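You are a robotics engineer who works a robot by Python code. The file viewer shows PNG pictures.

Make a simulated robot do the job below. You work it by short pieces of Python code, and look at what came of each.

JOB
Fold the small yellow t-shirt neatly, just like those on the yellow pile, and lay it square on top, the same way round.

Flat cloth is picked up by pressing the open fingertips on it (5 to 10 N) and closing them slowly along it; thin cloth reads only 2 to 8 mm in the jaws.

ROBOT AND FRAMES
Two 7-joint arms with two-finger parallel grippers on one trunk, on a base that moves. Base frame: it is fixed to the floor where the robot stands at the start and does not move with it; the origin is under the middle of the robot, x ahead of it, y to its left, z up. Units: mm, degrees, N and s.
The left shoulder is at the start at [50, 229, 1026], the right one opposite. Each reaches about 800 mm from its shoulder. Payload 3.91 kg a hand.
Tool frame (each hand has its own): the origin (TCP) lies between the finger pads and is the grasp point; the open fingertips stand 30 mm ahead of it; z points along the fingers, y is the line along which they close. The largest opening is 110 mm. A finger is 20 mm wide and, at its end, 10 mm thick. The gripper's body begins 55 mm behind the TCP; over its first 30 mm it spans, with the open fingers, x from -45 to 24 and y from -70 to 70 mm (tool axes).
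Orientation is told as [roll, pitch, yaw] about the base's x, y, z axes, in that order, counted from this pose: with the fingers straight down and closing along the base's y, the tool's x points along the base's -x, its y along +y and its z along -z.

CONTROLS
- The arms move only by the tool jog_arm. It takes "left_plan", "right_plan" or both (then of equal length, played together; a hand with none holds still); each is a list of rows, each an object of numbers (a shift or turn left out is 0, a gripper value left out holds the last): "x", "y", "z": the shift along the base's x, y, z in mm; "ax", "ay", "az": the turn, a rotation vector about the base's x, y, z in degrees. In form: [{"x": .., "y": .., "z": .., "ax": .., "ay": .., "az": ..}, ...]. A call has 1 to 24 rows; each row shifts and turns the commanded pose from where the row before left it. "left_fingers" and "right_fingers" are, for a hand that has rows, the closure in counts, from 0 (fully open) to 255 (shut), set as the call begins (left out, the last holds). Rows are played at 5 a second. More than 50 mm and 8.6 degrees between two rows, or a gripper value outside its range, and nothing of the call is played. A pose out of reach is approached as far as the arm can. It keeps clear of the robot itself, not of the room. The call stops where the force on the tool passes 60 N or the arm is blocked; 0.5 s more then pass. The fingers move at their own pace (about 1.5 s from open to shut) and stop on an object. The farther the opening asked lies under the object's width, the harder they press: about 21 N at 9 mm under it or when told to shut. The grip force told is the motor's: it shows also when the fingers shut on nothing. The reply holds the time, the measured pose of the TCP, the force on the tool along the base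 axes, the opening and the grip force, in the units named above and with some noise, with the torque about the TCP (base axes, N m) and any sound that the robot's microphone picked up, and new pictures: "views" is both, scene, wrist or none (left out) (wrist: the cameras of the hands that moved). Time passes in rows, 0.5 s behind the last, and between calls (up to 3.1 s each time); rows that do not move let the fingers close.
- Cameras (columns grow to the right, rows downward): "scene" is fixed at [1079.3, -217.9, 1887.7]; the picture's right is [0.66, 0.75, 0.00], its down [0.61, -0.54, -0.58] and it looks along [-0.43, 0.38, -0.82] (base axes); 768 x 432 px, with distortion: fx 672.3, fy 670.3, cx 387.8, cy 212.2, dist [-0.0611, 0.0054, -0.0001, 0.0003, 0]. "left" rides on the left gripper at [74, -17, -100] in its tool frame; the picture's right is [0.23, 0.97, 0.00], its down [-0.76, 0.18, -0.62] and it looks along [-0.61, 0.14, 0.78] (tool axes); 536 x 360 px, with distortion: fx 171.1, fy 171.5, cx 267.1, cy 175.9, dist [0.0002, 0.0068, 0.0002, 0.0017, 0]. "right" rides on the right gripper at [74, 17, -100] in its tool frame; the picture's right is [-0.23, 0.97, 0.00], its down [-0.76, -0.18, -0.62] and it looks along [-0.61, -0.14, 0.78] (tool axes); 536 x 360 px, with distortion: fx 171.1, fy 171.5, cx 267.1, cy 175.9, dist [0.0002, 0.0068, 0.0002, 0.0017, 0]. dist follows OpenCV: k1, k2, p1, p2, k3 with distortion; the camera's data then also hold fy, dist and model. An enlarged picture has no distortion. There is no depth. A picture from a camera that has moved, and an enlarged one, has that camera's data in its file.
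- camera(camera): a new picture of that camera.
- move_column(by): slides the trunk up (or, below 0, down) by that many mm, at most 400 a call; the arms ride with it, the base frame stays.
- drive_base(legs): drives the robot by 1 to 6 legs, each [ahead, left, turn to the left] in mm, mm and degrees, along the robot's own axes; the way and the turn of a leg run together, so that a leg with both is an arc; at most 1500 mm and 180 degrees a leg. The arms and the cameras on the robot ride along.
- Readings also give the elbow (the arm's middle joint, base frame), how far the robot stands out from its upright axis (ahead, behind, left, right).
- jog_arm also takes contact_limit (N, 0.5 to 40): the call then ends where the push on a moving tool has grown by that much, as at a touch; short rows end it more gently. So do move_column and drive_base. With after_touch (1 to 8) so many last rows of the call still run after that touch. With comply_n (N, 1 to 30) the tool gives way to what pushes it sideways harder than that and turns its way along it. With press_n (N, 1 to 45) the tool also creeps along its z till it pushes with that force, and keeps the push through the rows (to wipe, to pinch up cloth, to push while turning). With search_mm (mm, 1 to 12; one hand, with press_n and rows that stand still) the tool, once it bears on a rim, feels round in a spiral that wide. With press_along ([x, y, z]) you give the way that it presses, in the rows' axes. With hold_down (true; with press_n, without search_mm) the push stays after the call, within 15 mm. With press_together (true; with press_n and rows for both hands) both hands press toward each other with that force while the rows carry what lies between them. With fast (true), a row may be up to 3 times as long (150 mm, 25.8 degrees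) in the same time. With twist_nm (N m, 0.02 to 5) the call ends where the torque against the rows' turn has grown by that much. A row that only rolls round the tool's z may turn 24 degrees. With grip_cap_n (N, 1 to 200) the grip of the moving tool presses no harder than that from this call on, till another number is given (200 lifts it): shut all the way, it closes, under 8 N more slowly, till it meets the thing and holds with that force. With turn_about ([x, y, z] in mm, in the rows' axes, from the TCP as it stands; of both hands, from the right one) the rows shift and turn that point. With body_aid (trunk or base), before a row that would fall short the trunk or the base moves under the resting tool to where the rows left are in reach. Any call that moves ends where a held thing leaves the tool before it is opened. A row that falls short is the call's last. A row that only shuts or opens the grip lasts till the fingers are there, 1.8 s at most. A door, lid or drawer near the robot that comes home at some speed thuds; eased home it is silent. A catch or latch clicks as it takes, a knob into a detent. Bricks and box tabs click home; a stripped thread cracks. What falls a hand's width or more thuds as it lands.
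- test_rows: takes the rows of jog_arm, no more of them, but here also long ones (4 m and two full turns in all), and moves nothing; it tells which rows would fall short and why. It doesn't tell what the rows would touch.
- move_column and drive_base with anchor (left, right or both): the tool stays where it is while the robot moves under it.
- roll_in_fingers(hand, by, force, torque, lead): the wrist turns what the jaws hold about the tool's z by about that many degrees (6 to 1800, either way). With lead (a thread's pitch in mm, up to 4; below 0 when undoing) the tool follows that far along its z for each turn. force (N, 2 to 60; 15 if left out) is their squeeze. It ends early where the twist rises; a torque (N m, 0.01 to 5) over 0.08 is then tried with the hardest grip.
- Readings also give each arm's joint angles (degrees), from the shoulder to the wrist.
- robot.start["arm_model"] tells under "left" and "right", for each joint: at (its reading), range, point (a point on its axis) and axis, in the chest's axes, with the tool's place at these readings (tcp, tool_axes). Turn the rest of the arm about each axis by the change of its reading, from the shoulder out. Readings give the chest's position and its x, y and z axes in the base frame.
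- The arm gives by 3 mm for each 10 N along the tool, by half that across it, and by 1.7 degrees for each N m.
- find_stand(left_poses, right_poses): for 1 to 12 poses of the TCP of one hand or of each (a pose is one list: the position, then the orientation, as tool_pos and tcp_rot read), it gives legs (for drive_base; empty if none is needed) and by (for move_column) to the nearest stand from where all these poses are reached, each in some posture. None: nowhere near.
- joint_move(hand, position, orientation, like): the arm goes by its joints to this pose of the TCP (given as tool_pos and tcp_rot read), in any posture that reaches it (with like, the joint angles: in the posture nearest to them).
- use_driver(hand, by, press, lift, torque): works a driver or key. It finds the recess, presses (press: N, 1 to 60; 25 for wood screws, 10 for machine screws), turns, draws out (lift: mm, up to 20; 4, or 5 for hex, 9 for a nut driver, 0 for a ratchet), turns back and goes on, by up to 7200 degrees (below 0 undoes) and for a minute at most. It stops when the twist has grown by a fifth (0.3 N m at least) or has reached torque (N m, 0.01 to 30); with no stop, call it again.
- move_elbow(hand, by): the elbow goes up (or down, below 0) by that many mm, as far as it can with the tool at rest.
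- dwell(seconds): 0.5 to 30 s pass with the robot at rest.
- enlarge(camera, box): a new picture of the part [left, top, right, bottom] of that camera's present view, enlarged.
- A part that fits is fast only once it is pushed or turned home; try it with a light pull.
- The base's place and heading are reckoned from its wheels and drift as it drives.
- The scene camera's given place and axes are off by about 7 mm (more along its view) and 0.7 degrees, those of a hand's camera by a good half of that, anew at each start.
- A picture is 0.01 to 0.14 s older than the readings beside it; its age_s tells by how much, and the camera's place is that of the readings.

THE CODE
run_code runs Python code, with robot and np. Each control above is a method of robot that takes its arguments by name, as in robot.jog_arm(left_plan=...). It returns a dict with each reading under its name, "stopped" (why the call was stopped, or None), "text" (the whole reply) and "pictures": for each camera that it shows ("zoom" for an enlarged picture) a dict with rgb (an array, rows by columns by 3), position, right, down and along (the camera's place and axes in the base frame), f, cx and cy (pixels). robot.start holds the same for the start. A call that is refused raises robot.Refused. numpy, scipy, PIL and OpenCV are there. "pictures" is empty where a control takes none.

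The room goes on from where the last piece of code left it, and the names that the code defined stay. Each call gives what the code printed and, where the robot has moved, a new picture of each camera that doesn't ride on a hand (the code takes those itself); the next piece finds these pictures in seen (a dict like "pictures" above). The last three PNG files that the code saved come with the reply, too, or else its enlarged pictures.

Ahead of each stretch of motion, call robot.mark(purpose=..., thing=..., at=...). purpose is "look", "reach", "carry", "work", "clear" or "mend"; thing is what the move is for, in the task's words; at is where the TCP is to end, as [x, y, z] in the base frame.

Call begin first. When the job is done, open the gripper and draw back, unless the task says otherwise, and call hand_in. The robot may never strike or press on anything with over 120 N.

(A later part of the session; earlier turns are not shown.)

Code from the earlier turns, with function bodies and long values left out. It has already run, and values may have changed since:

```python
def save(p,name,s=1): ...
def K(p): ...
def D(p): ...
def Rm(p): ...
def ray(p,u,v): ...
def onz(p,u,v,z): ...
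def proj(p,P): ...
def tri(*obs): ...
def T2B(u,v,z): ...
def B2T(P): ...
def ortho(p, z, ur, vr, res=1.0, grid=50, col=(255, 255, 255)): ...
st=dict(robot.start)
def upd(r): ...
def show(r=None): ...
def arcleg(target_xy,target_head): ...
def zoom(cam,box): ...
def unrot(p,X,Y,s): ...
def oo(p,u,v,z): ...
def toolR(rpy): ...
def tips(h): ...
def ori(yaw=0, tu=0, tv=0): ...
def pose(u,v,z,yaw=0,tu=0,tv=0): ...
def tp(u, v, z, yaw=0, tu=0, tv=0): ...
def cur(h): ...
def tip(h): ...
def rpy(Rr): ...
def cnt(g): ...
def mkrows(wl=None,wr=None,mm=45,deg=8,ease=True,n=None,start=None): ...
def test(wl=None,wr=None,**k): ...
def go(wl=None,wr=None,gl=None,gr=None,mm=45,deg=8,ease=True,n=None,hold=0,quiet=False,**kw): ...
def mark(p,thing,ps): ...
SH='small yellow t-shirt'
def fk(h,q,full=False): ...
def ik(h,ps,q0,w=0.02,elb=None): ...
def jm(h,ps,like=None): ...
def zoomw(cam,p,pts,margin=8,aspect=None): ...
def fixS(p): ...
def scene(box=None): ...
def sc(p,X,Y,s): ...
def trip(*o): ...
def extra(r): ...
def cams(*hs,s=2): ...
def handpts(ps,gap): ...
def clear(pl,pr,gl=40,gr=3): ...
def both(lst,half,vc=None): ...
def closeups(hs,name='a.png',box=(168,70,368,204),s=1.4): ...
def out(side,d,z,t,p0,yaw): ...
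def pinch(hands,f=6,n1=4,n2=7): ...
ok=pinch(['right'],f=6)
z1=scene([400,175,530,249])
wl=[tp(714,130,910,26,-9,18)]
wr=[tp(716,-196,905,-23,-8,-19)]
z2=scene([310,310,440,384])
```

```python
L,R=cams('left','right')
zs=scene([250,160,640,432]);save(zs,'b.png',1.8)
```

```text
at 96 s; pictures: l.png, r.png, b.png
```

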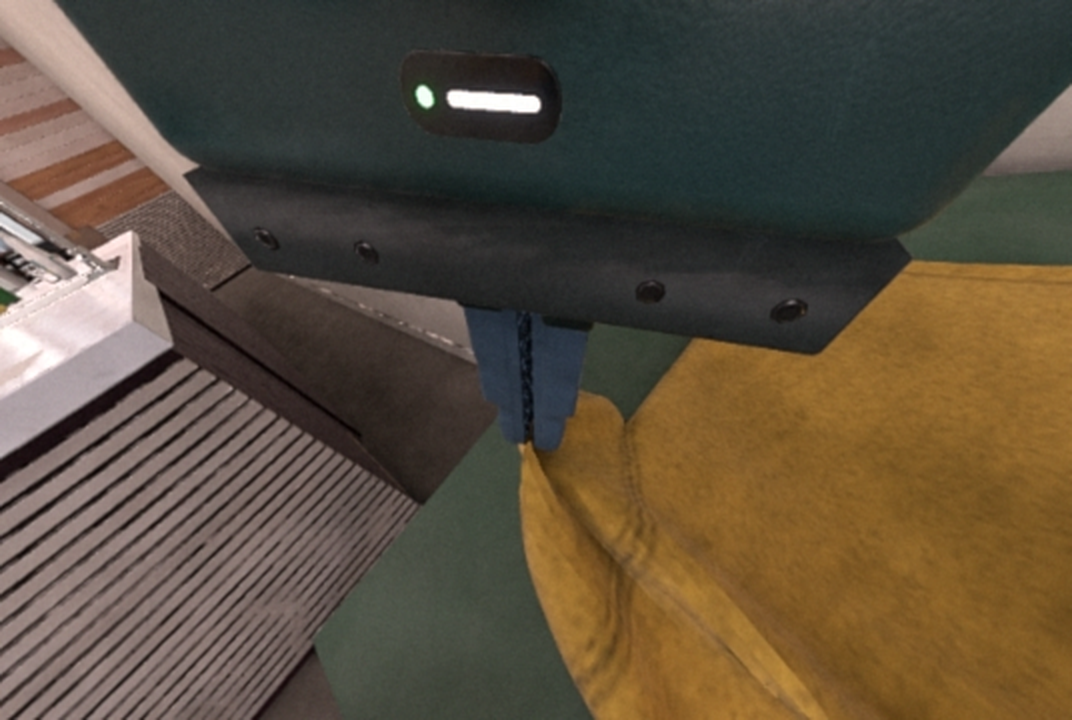

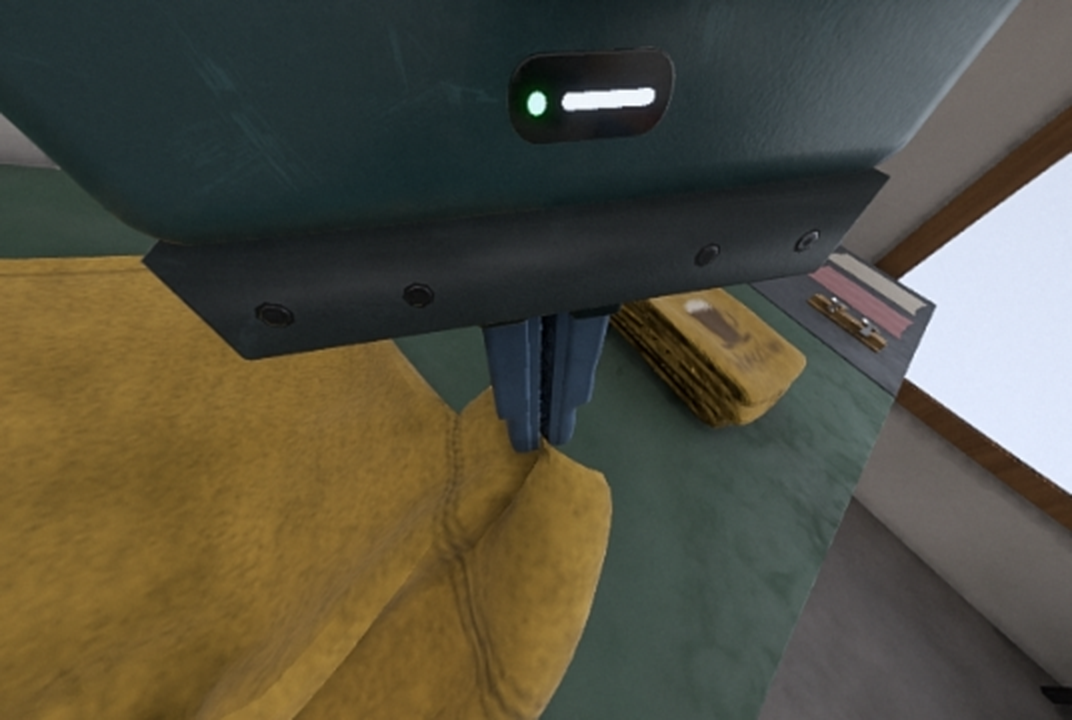

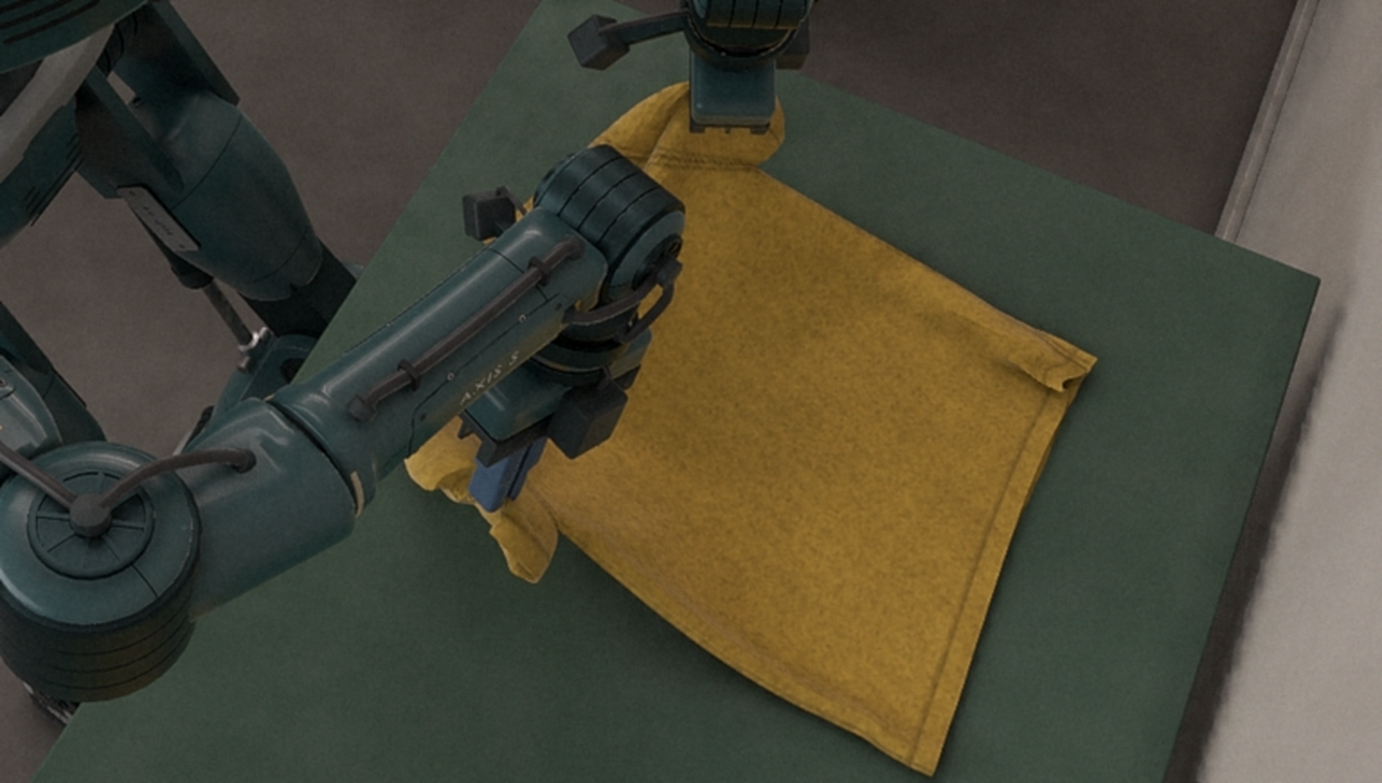

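```python
wl=[tp(713,148,872,26,-5,10),tp(710,163,835,26,0,0),tp(705,167,812,26,2,-5)]
wr=[tp(716,-213,868,-23,-4,-10),tp(714,-227,832,-23,0,0),tp(709,-230,810,-23,2,5)]
mark('work',SH,wl[-1]);go(wl,wr,mm=22)
zs=scene([250,160,640,432]);save(ortho(zs,804,(530,1070),(-330,250),0.5),'o.png')
L,R=cams('left','right')
```

```text
["left joints allow a turn about the tool's z of: [250.0, -90.0]", "right joints allow a turn about the tool's z of: [80.0, -260.0]"]
stopped: None t 97.3 {}
left T [704.7 169.5 841.3] rot [-5.5, 0.5, 47.2] F [0.1, -0.3, 0.2] gap 2.2 gf 20.6 elb [ 510.  408. 1107.] q [ 67.  59. -90. 110.  74. -71.  79.]
right T [ 708.  -233.4  840.2] rot [5.5, 0.1, -1.7] F [0.0, 0.3, 0.3] gap 2.4 gf 20.9 elb [ 571. -508. 1111.] q [ 75.  44. -99. 109.  73. -70.  90.]
at 97 s; pictures: scene, o.png, l.png, r.png
```

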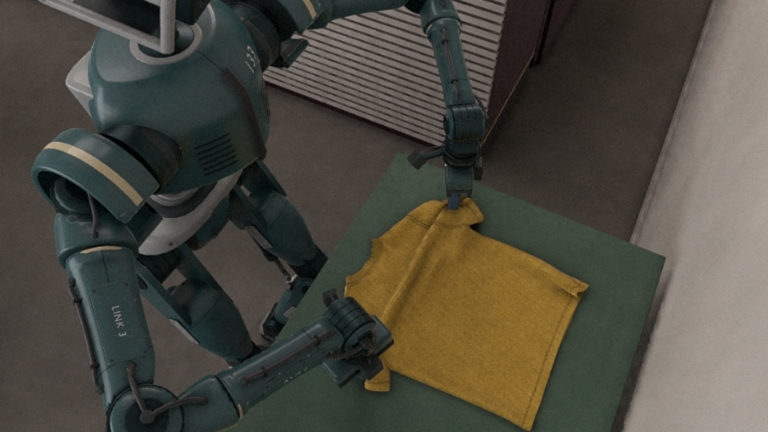

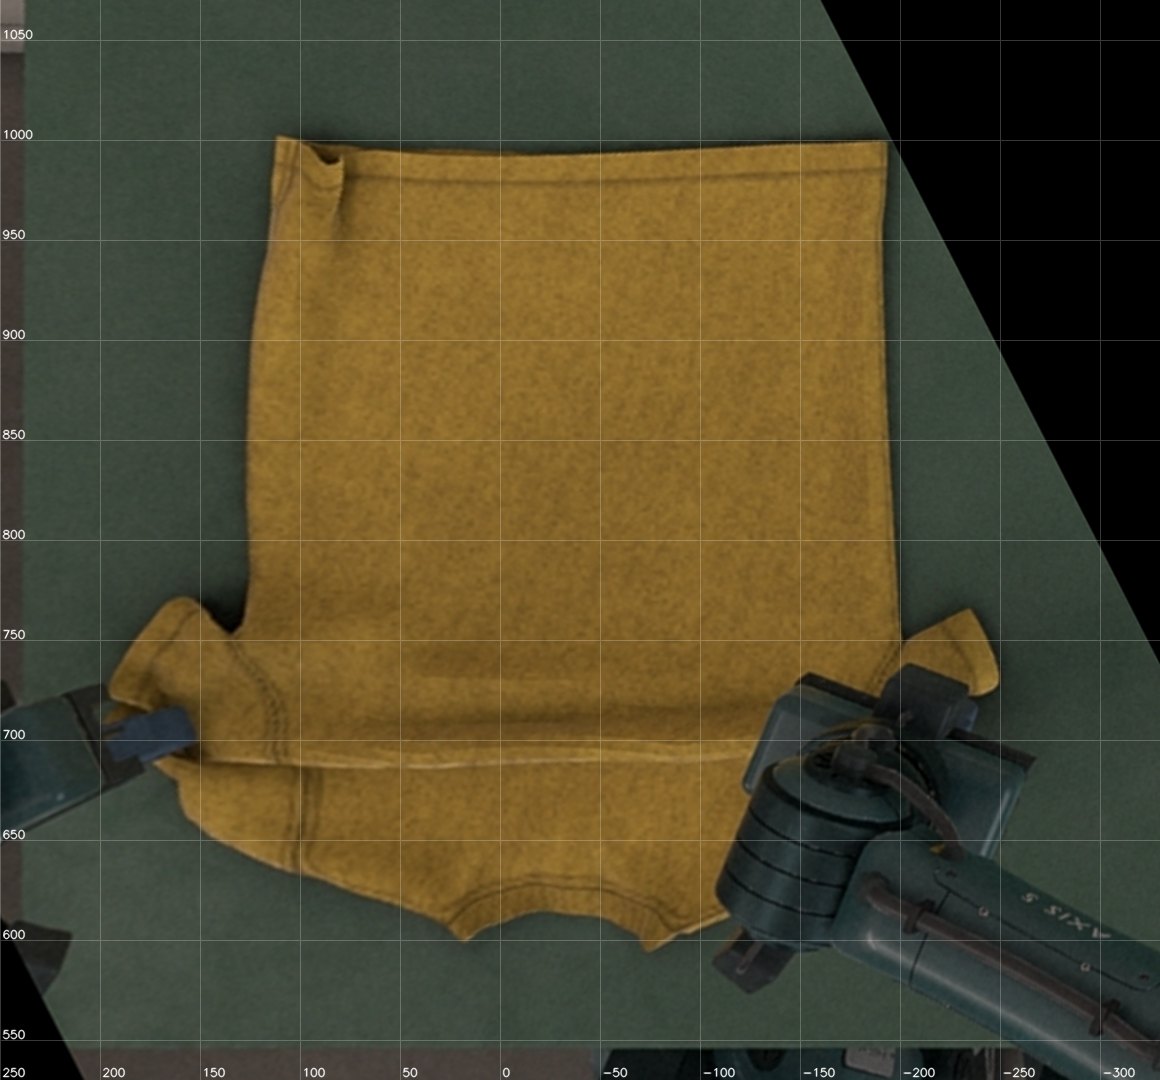

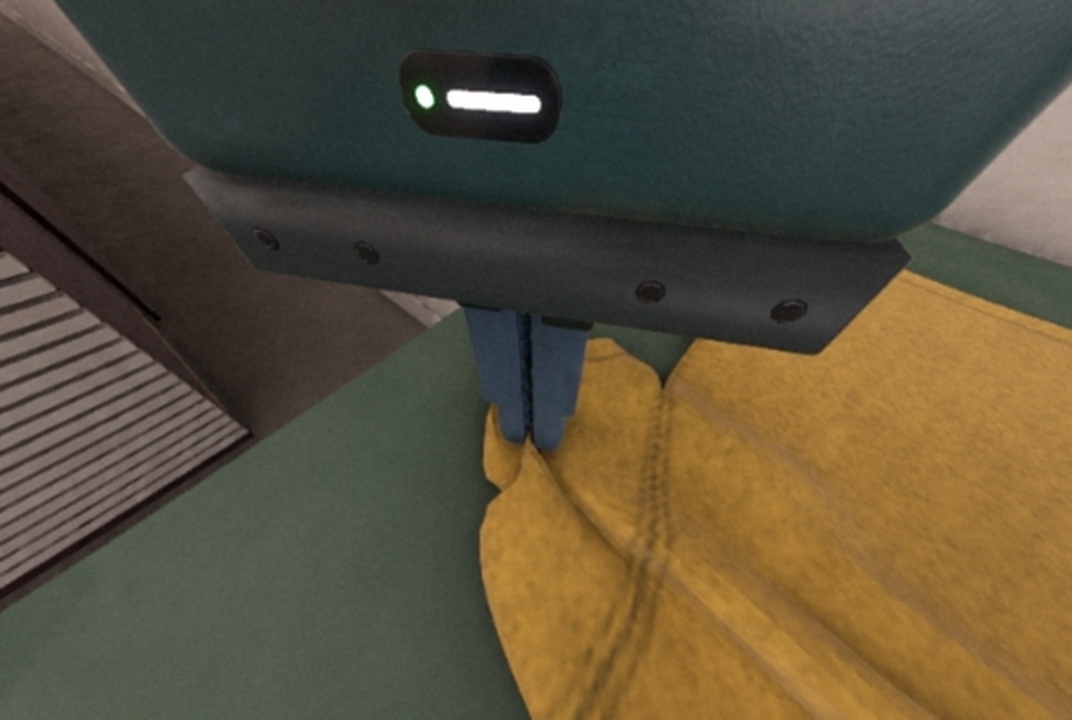

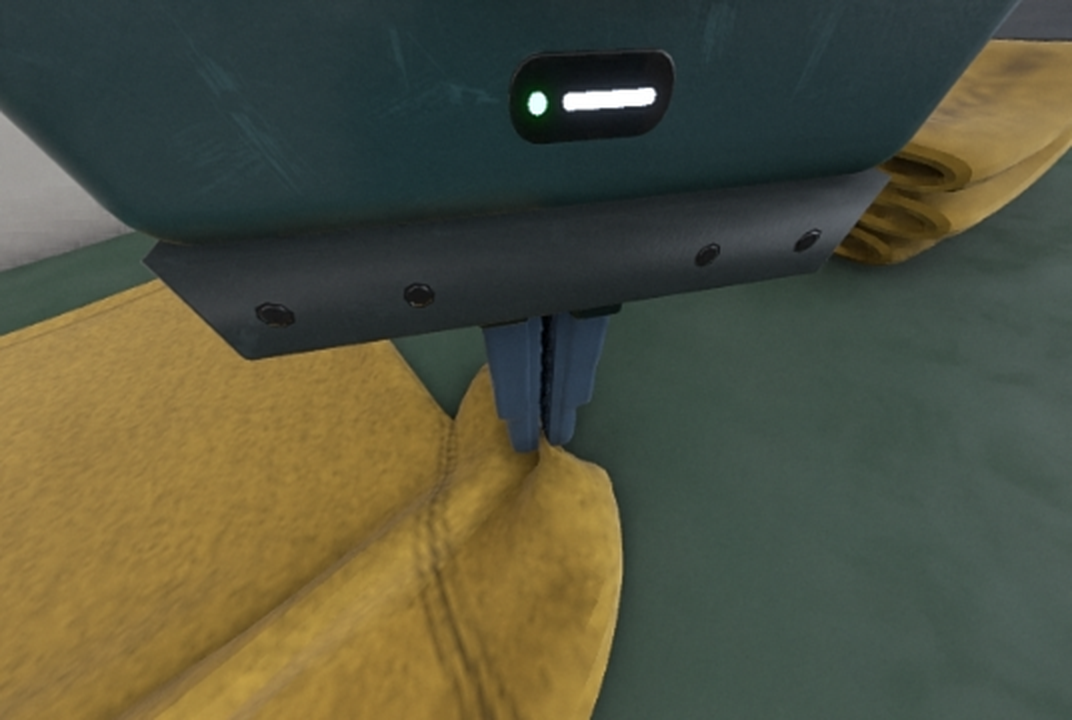

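```python
wl=[tp(712,145,822,24,-3,6),tp(722,115,826,20,-5,14),tp(726,98,822,18,-5,18)]
wr=[tp(715,-208,820,-21,-3,-6),tp(724,-180,824,-18,-5,-14),tp(728,-163,820,-16,-5,-18)]
print(clear(wl[-1],wr[-1],3,3))
rr=test(wl,wr,mm=14)
if 'every row' in rr['text']:
    mark('work',SH,wl[-1]);go(wl,wr,mm=14)
    z2=scene([310,310,440,384]);save(z2,'a.png',1.8)
    L,R=cams('left','right')
```

```text
5.05723737694511
8 rows: every row is in reach
["left joints allow a turn about the tool's z of: [260.0, -90.0]", "right joints allow a turn about the tool's z of: [80.0, -260.0]"]
stopped: None t 99.5 {}
left T [727.5  88.8 851.2] rot [18.9, -1.2, 39.4] F [0.2, -0.2, -0.4] gap 2.2 gf 21.2 elb [ 615.  293. 1100.] q [ 75.  30. -96.  96.  73. -96.  86.]
right T [ 730.1 -153.2  848.5] rot [-18.6, -0.1, 5.2] F [0.2, 0.0, 0.1] gap 2.4 gf 21.4 elb [ 643. -365. 1113.] q [  79.   14. -102.   85.   80.  -93.   89.]
at 100 s; pictures: scene, a.png, l.png, r.png
```

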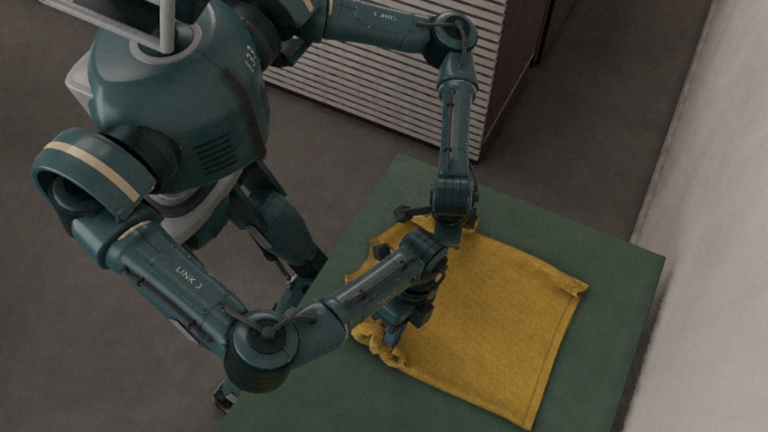

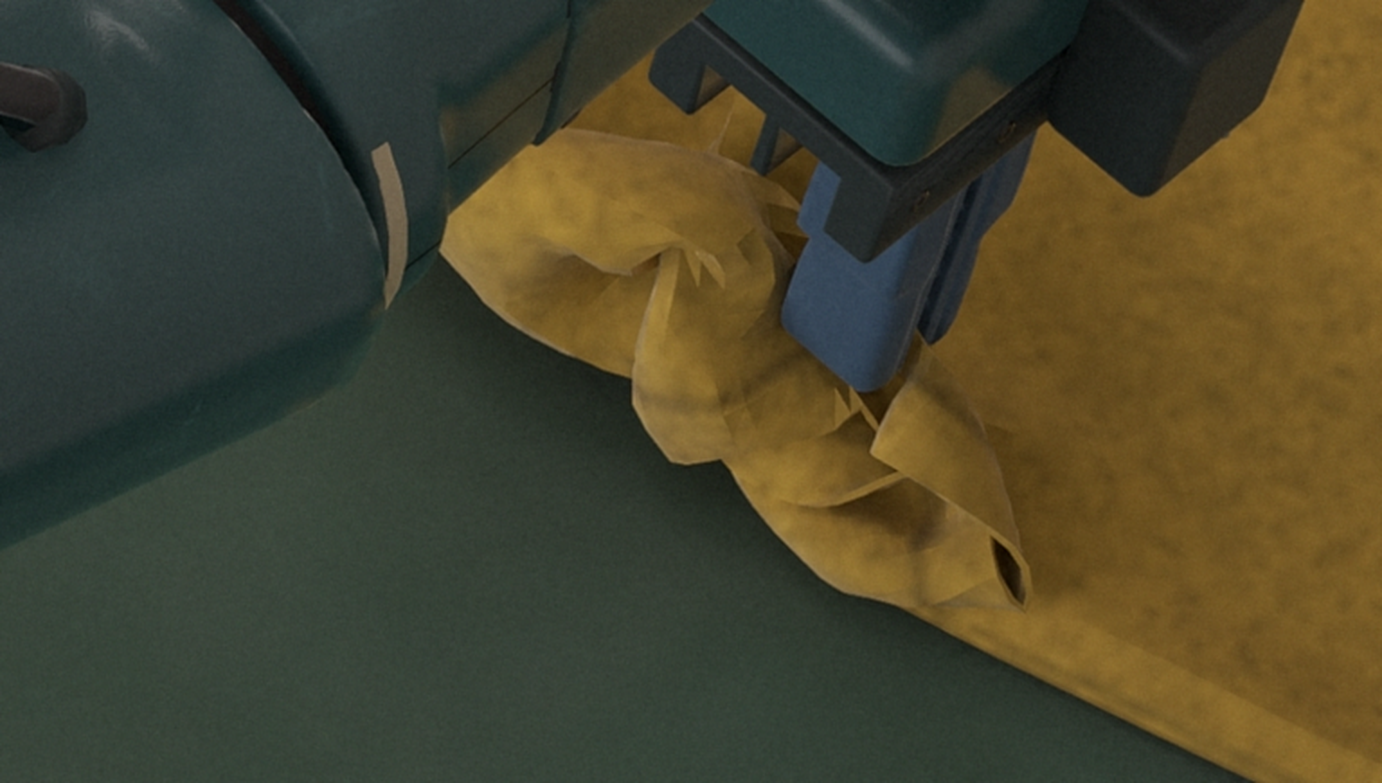

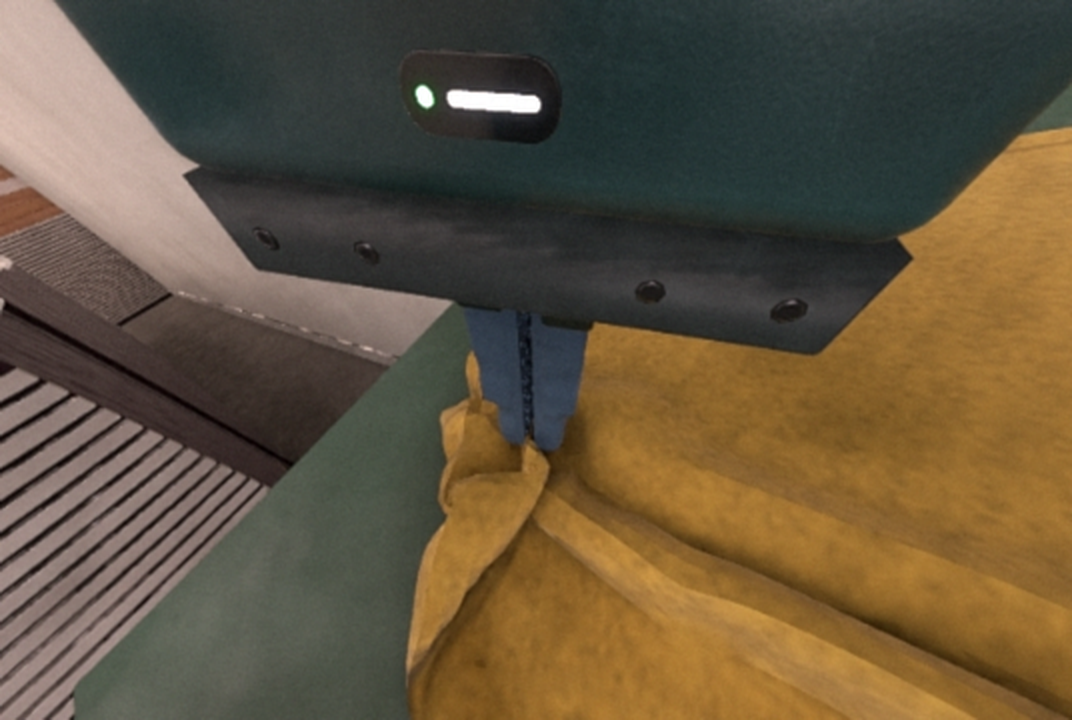

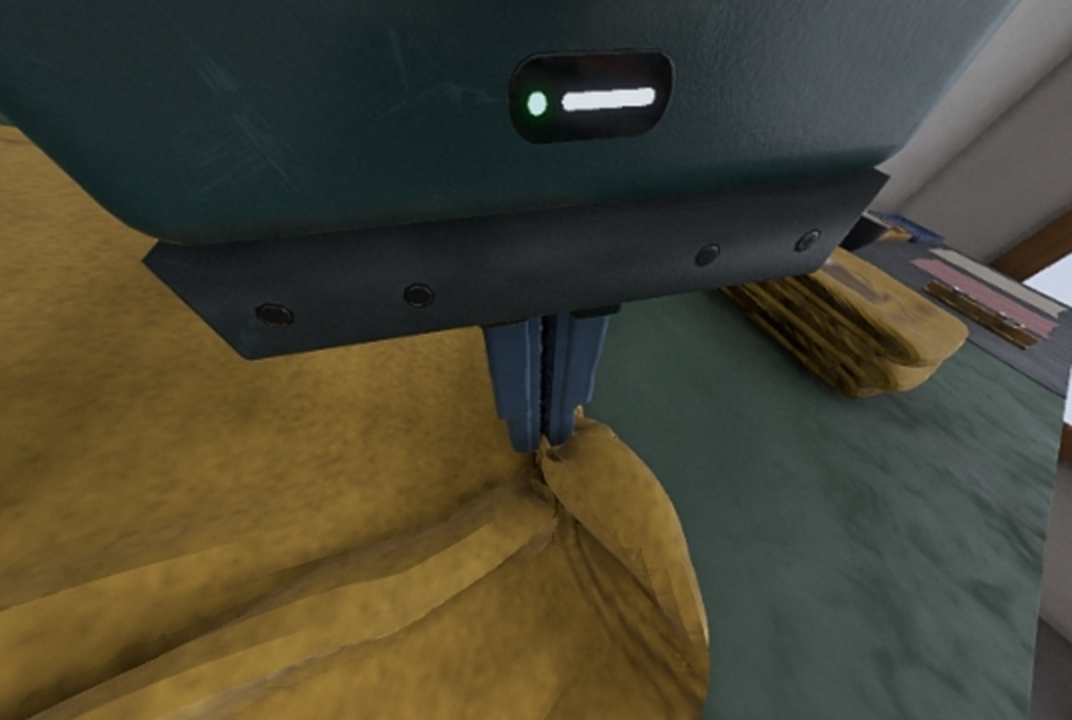

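```python
mark('clear',SH,tp(726,104,850))
go([tp(726,101,824,18,-5,15)],[tp(728,-166,822,-16,-5,-15)],gl=22,gr=22,n=2,ease=False,quiet=True)
wl=[tp(724,112,860,14,-3,8),tp(715,180,885,0,0,-8)];wr=[tp(726,-177,860,-12,-3,-8),tp(715,-250,885,0,0,8)]
mark('reach',SH,wl[-1]);go(wl,wr,gl=36,gr=36,mm=30)
L,R=cams('left','right')
zs=scene([250,160,640,432]);save(ortho(zs,804,(530,1070),(-330,250),0.5),'o.png')
```

```text
["left joints allow a turn about the tool's z of: [250.0, -90.0]", "right joints allow a turn about the tool's z of: [80.0, -260.0]"]
["left joints allow a turn about the tool's z of: [220.0, -120.0]", "right joints allow a turn about the tool's z of: [110.0, -230.0]"]
stopped: None t 102.2 {}
left T [714.6 184.7 914.6] rot [-8.1, 0.2, 21.2] F [0.0, -0.3, 0.2] gap 36.2 gf 0.1 elb [ 501.  420. 1133.] q [ 74.  63. -84. 111.  86. -79.  47.]
right T [ 714.8 -253.6  914.9] rot [7.9, 0.2, 21.5] F [0.1, 0.3, 0.0] gap 35.4 gf 0.2 elb [ 555. -531. 1141.] q [ 81.  50. -92. 111.  85. -76.  60.]
at 102 s; pictures: scene, l.png, r.png, o.png
```

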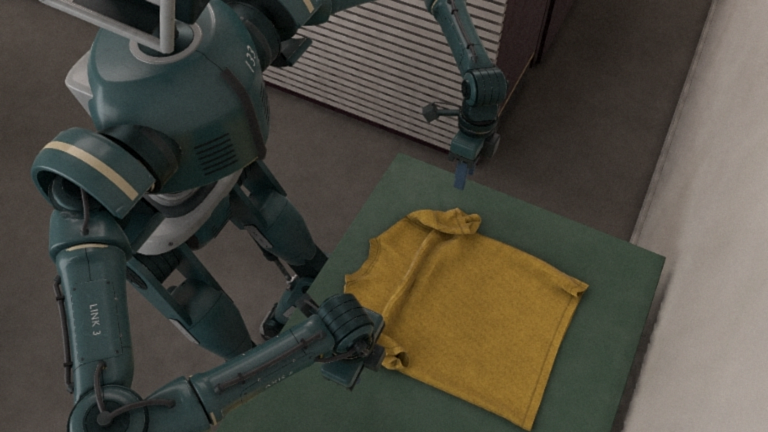

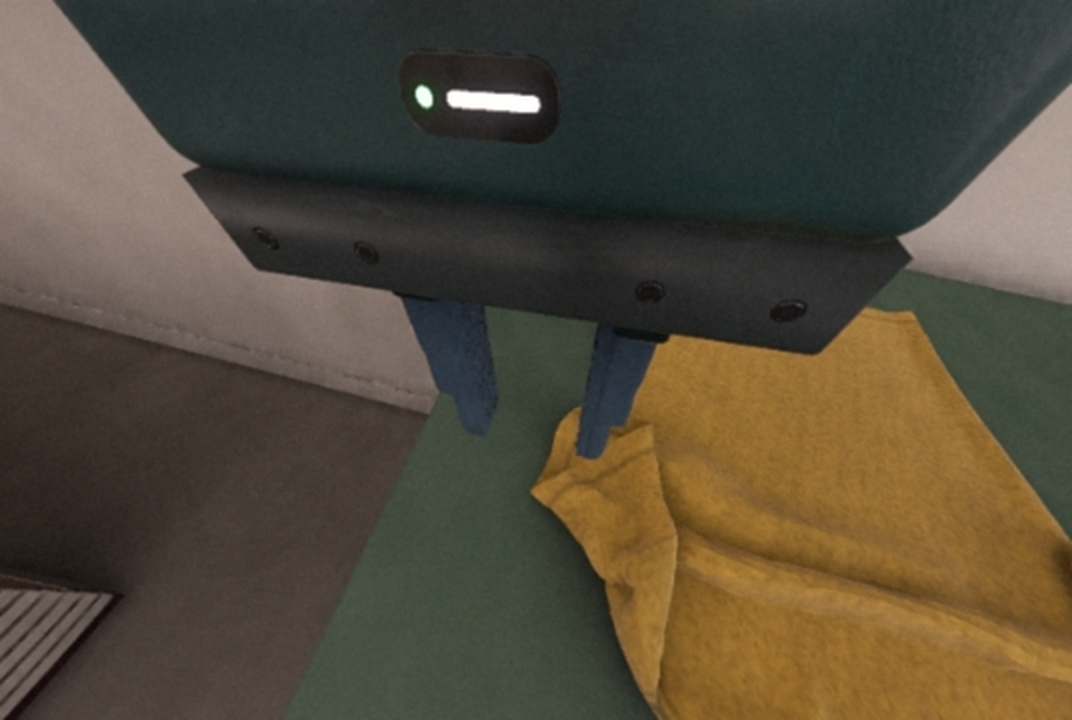

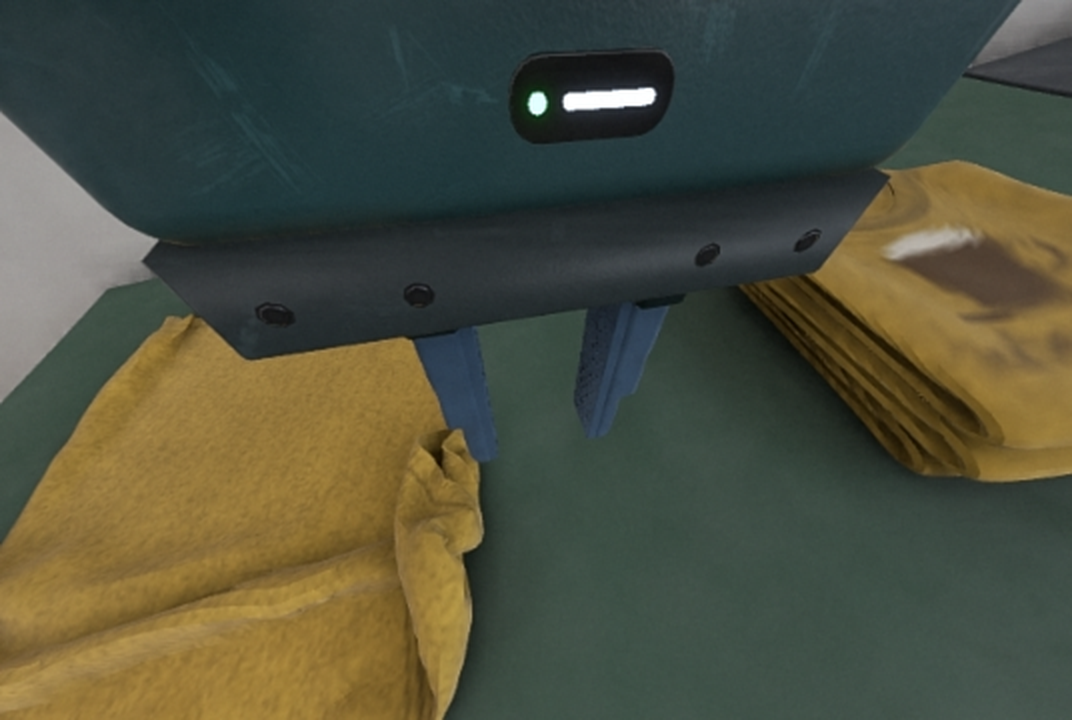

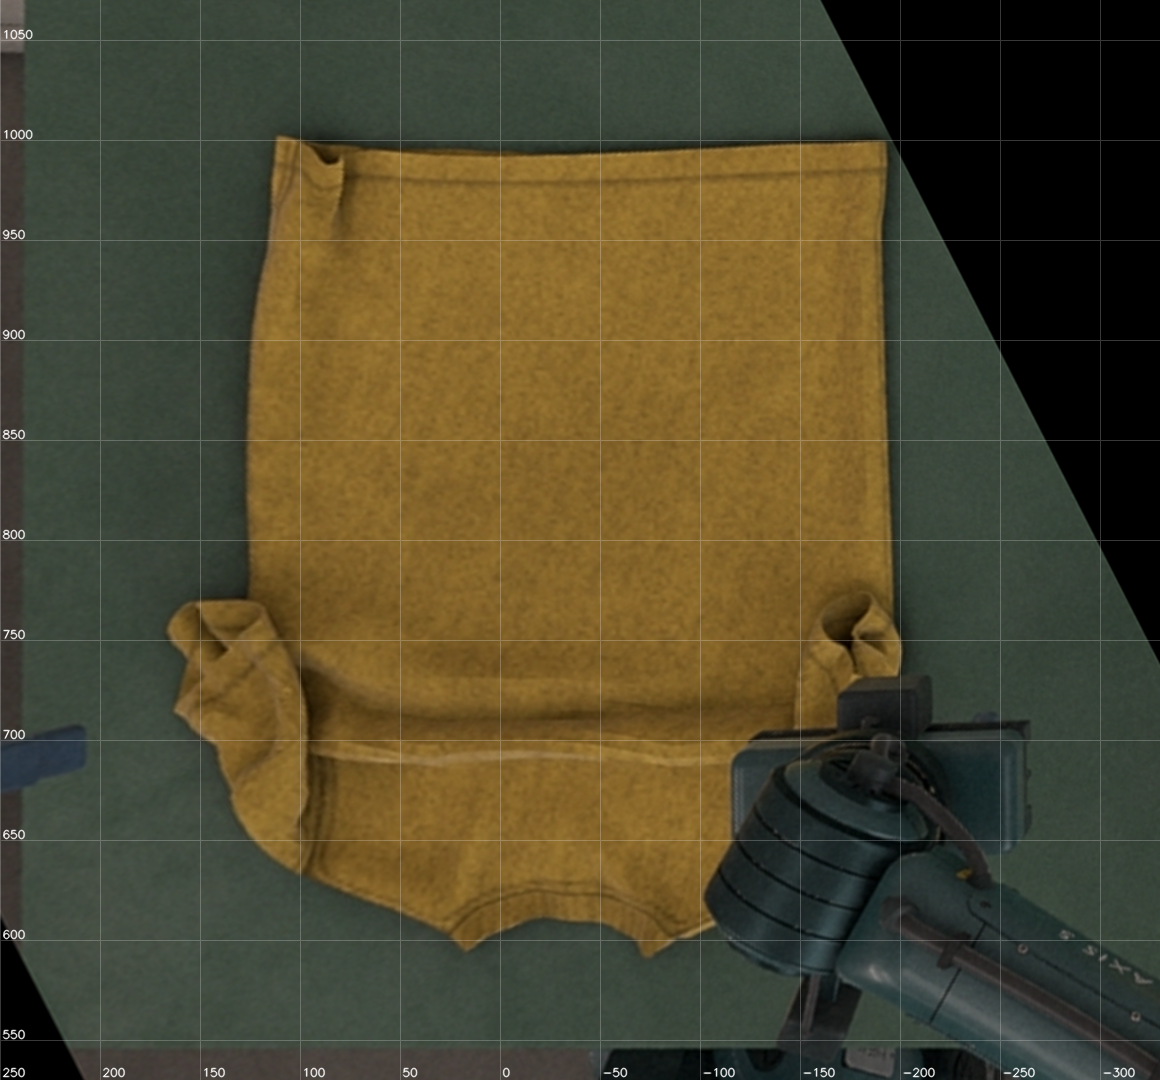

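```python
zl=zoom('left',[160,55,310,175]);zr=zoom('right',[235,50,385,170])
save(np.hstack([np.rot90(zl['rgb'],2),np.rot90(zr['rgb'],2)]),'a.png',1.5)
z1=scene([400,190,500,247]);save(z1,'b.png',1.8)
z2=scene([340,330,440,387]);save(z2,'c.png',1.5)
print(zl['rgb'].shape)
```

```text
(357, 536, 3)
at 102 s; pictures: a.png, b.png, c.png
```

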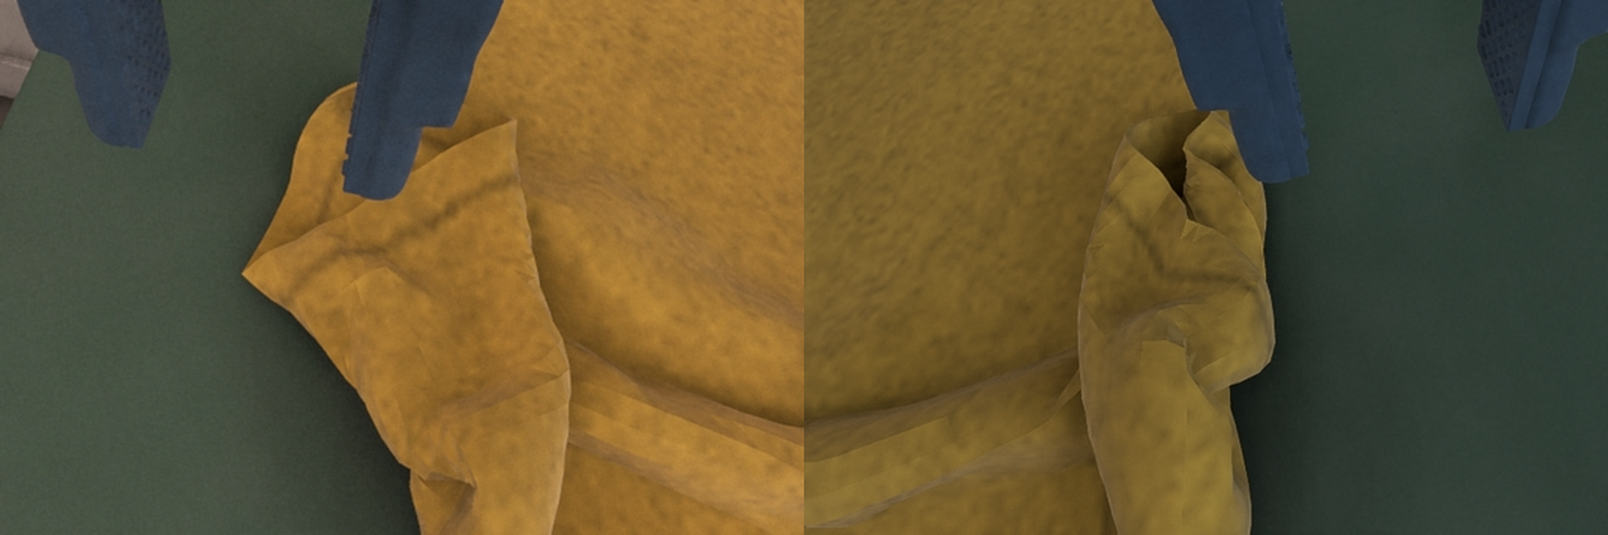

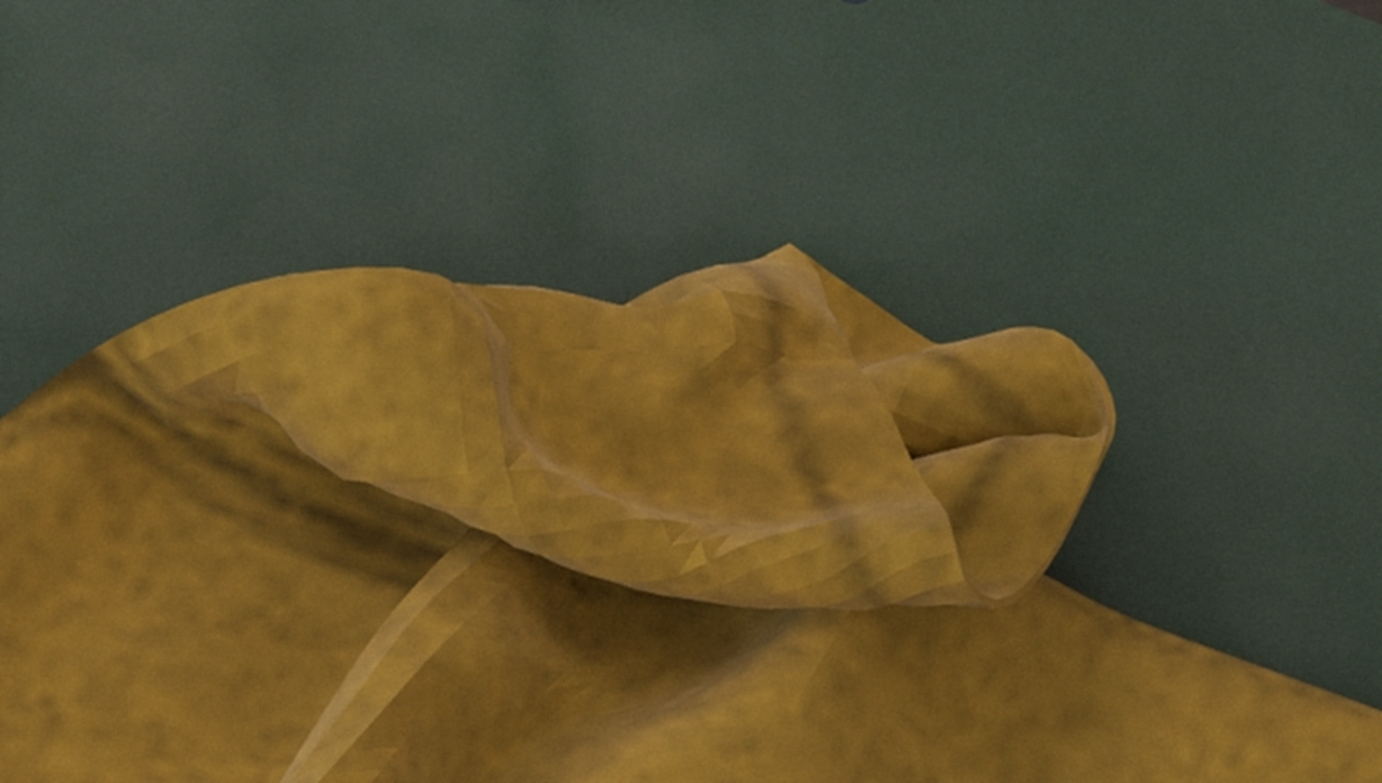

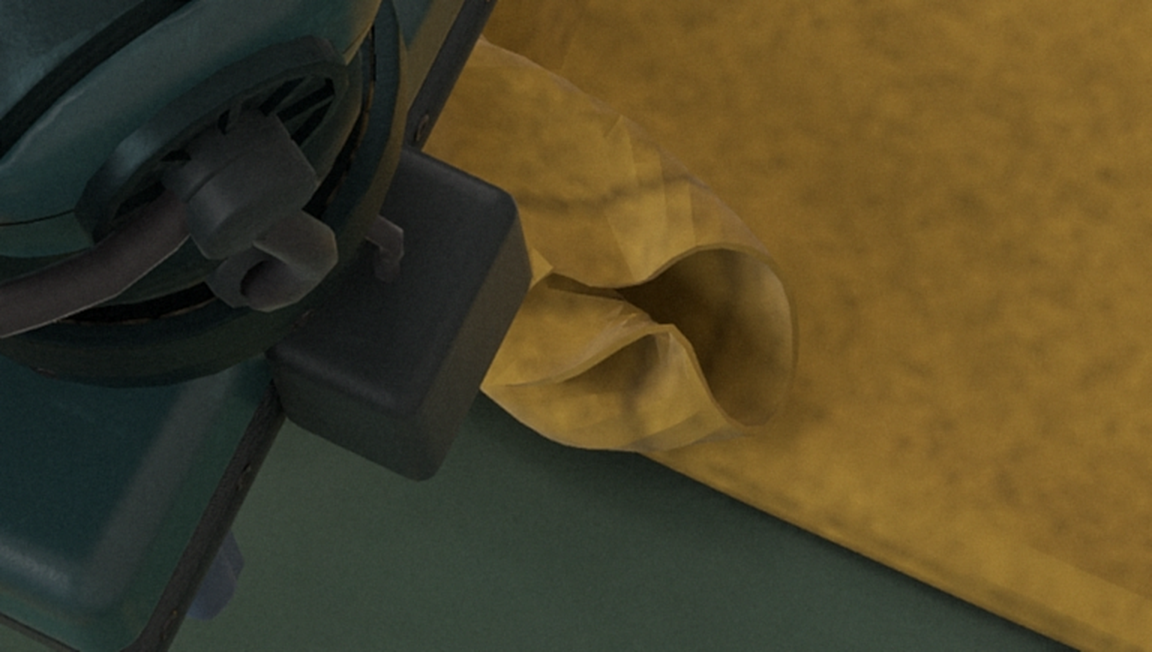

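```python
print('L tip',trip(unrot(zl,243,273,1.5),sc(z1,791,244,1.8)))
print('L inner',trip(unrot(zl,516,121,1.5),sc(z1,975,598,1.8)))
print('R notch',trip(unrot(zr,1195-804,222,1.5),sc(z2,540,250,1.5)))
save(np.hstack([ortho(zl,815,(630,800),(70,220),0.3),ortho(z1,815,(630,800),(70,220),0.3),ortho(zr,815,(630,800),(-260,-110),0.3)]),'o.png')
```

```text
L tip (array([713.1, 170.8, 792.3]), array([0.1, 0.1]))
L inner (array([767. , 104.4, 824.8]), array([0.2, 0.2]))
R notch (array([ 731.8, -180.6,  809.3]), array([3.7, 3.7]))
at 102 s; pictures: o.png
```

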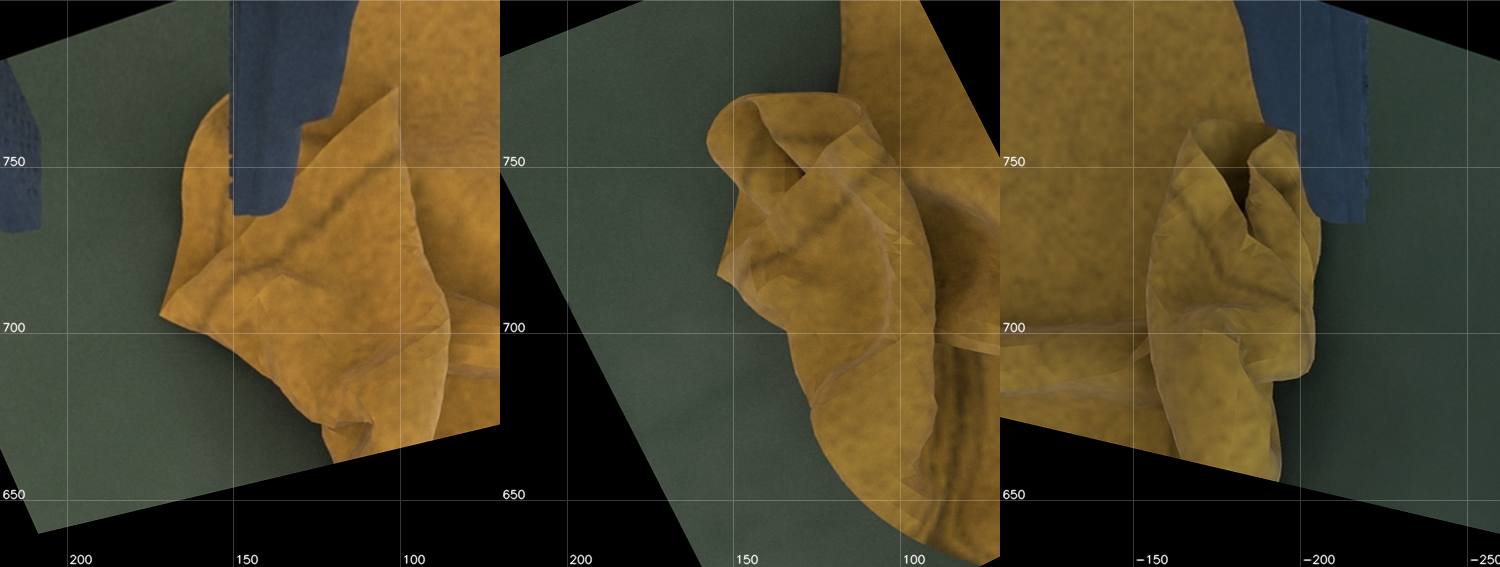

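```python
wl=[tp(711,168,845,-5,0,-3),tp(711,164,816,-10,0,0)];wr=[tp(702,-215,845,0,0,3),tp(699,-204,818,0,0,0)]
mark('reach',SH,wl[-1]);go(wl,wr,gl=36,gr=36,mm=22,quiet=True)
zz=closeups(['left','right'])
z2=scene([330,330,430,387]);save(z2,'c.png',1.5)
```

```text
["left joints allow a turn about the tool's z of: [220.0, -130.0]", "right joints allow a turn about the tool's z of: [100.0, -240.0]"]
at 104 s; pictures: scene, a.png, c.png
```

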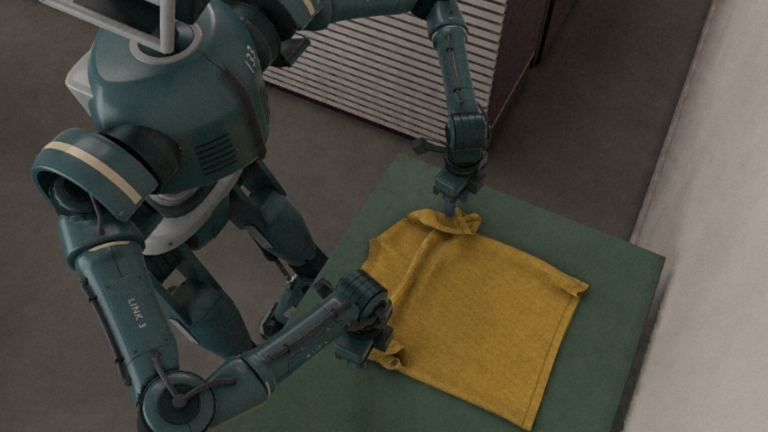

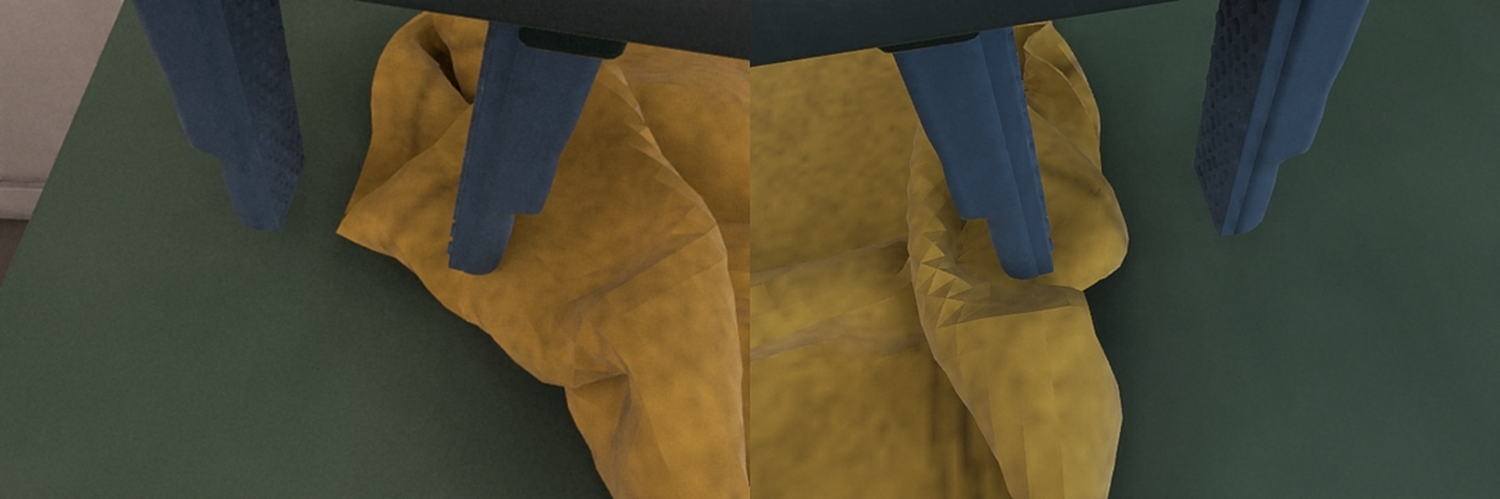

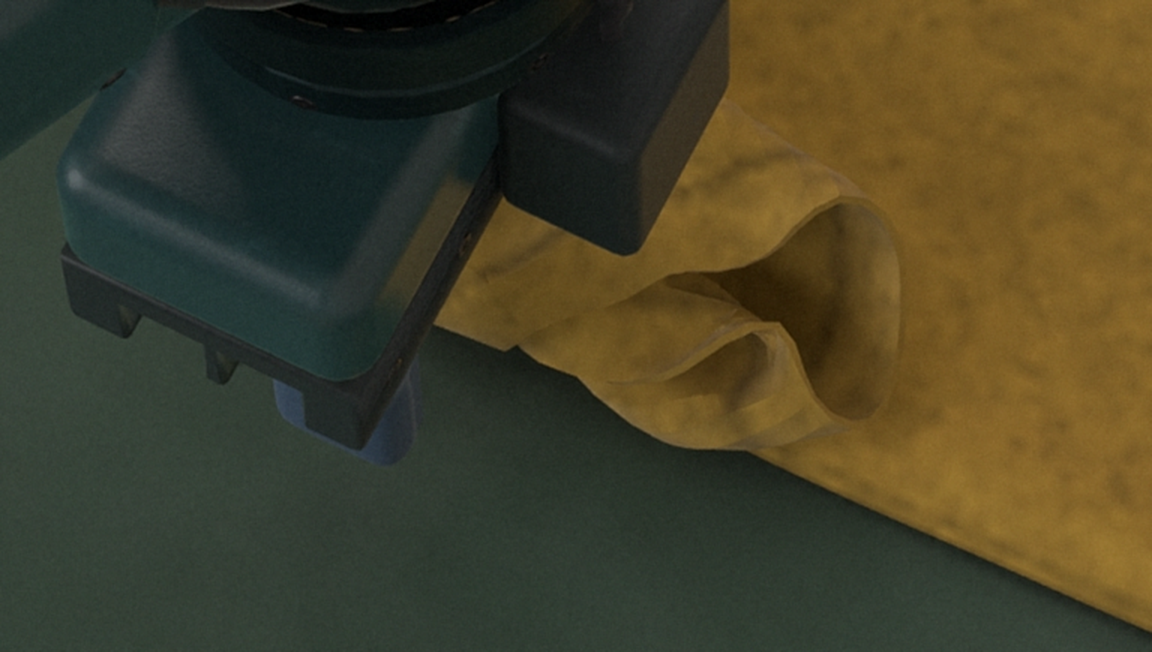

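```python
mark('reach',SH,tp(711,164,804))
go([tp(712,163,808,-10,0,0)],[tp(702,-203,807,0,0,0)],n=2,ease=False,quiet=True)
ok=pinch(['left','right'],f=6)
if ok:
    wl=[tp(708,172,828,-5,0,-4),tp(690,203,826,10,0,-12)];wr=[tp(700,-218,828,0,0,4),tp(686,-265,824,-10,0,12)]
    mark('work',SH,wl[-1]);go(wl,wr,mm=16)
zs=scene([250,160,640,432]);save(ortho(zs,804,(530,1070),(-330,250),0.5),'o.png')
L,R=cams('left','right')
```

```text
["left joints allow a turn about the tool's z of: [220.0, -130.0]", "right joints allow a turn about the tool's z of: [100.0, -240.0]"]
press None [('left', array([711.7, 162.6, 802.9]), [-0.8, 0.3, 5.8]), ('right', array([ 701.4, -202.6,  804.9]), [0.5, 0.3, 3.7])]
close None [('left', array([711.9, 161.8, 802.6]), [0.3, -0.5, 5.8], 3.0, 21.1), ('right', array([ 701.7, -202.3,  804.2]), [0.3, 0.3, 6.5], 3.2, 21.0)]
["left joints allow a turn about the tool's z of: [220.0, -120.0]", "right joints allow a turn about the tool's z of: [100.0, -240.0]"]
stopped: None t 109.7 {}
left T [689.6 210.5 852.7] rot [-12.0, 2.2, 30.8] F [1.0, -1.5, -0.4] gap 3.0 gf 20.6 elb [ 468.  435. 1122.] q [ 66.  69. -87. 110.  84. -67.  50.]
right T [ 686.4 -271.7  851.1] rot [11.6, 2.1, 11.8] F [-0.4, 1.2, 0.1] gap 3.1 gf 21.5 elb [ 525. -551. 1115.] q [ 72.  56. -95. 114.  79. -66.  67.]
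at 110 s; pictures: scene, o.png, l.png, r.png
```

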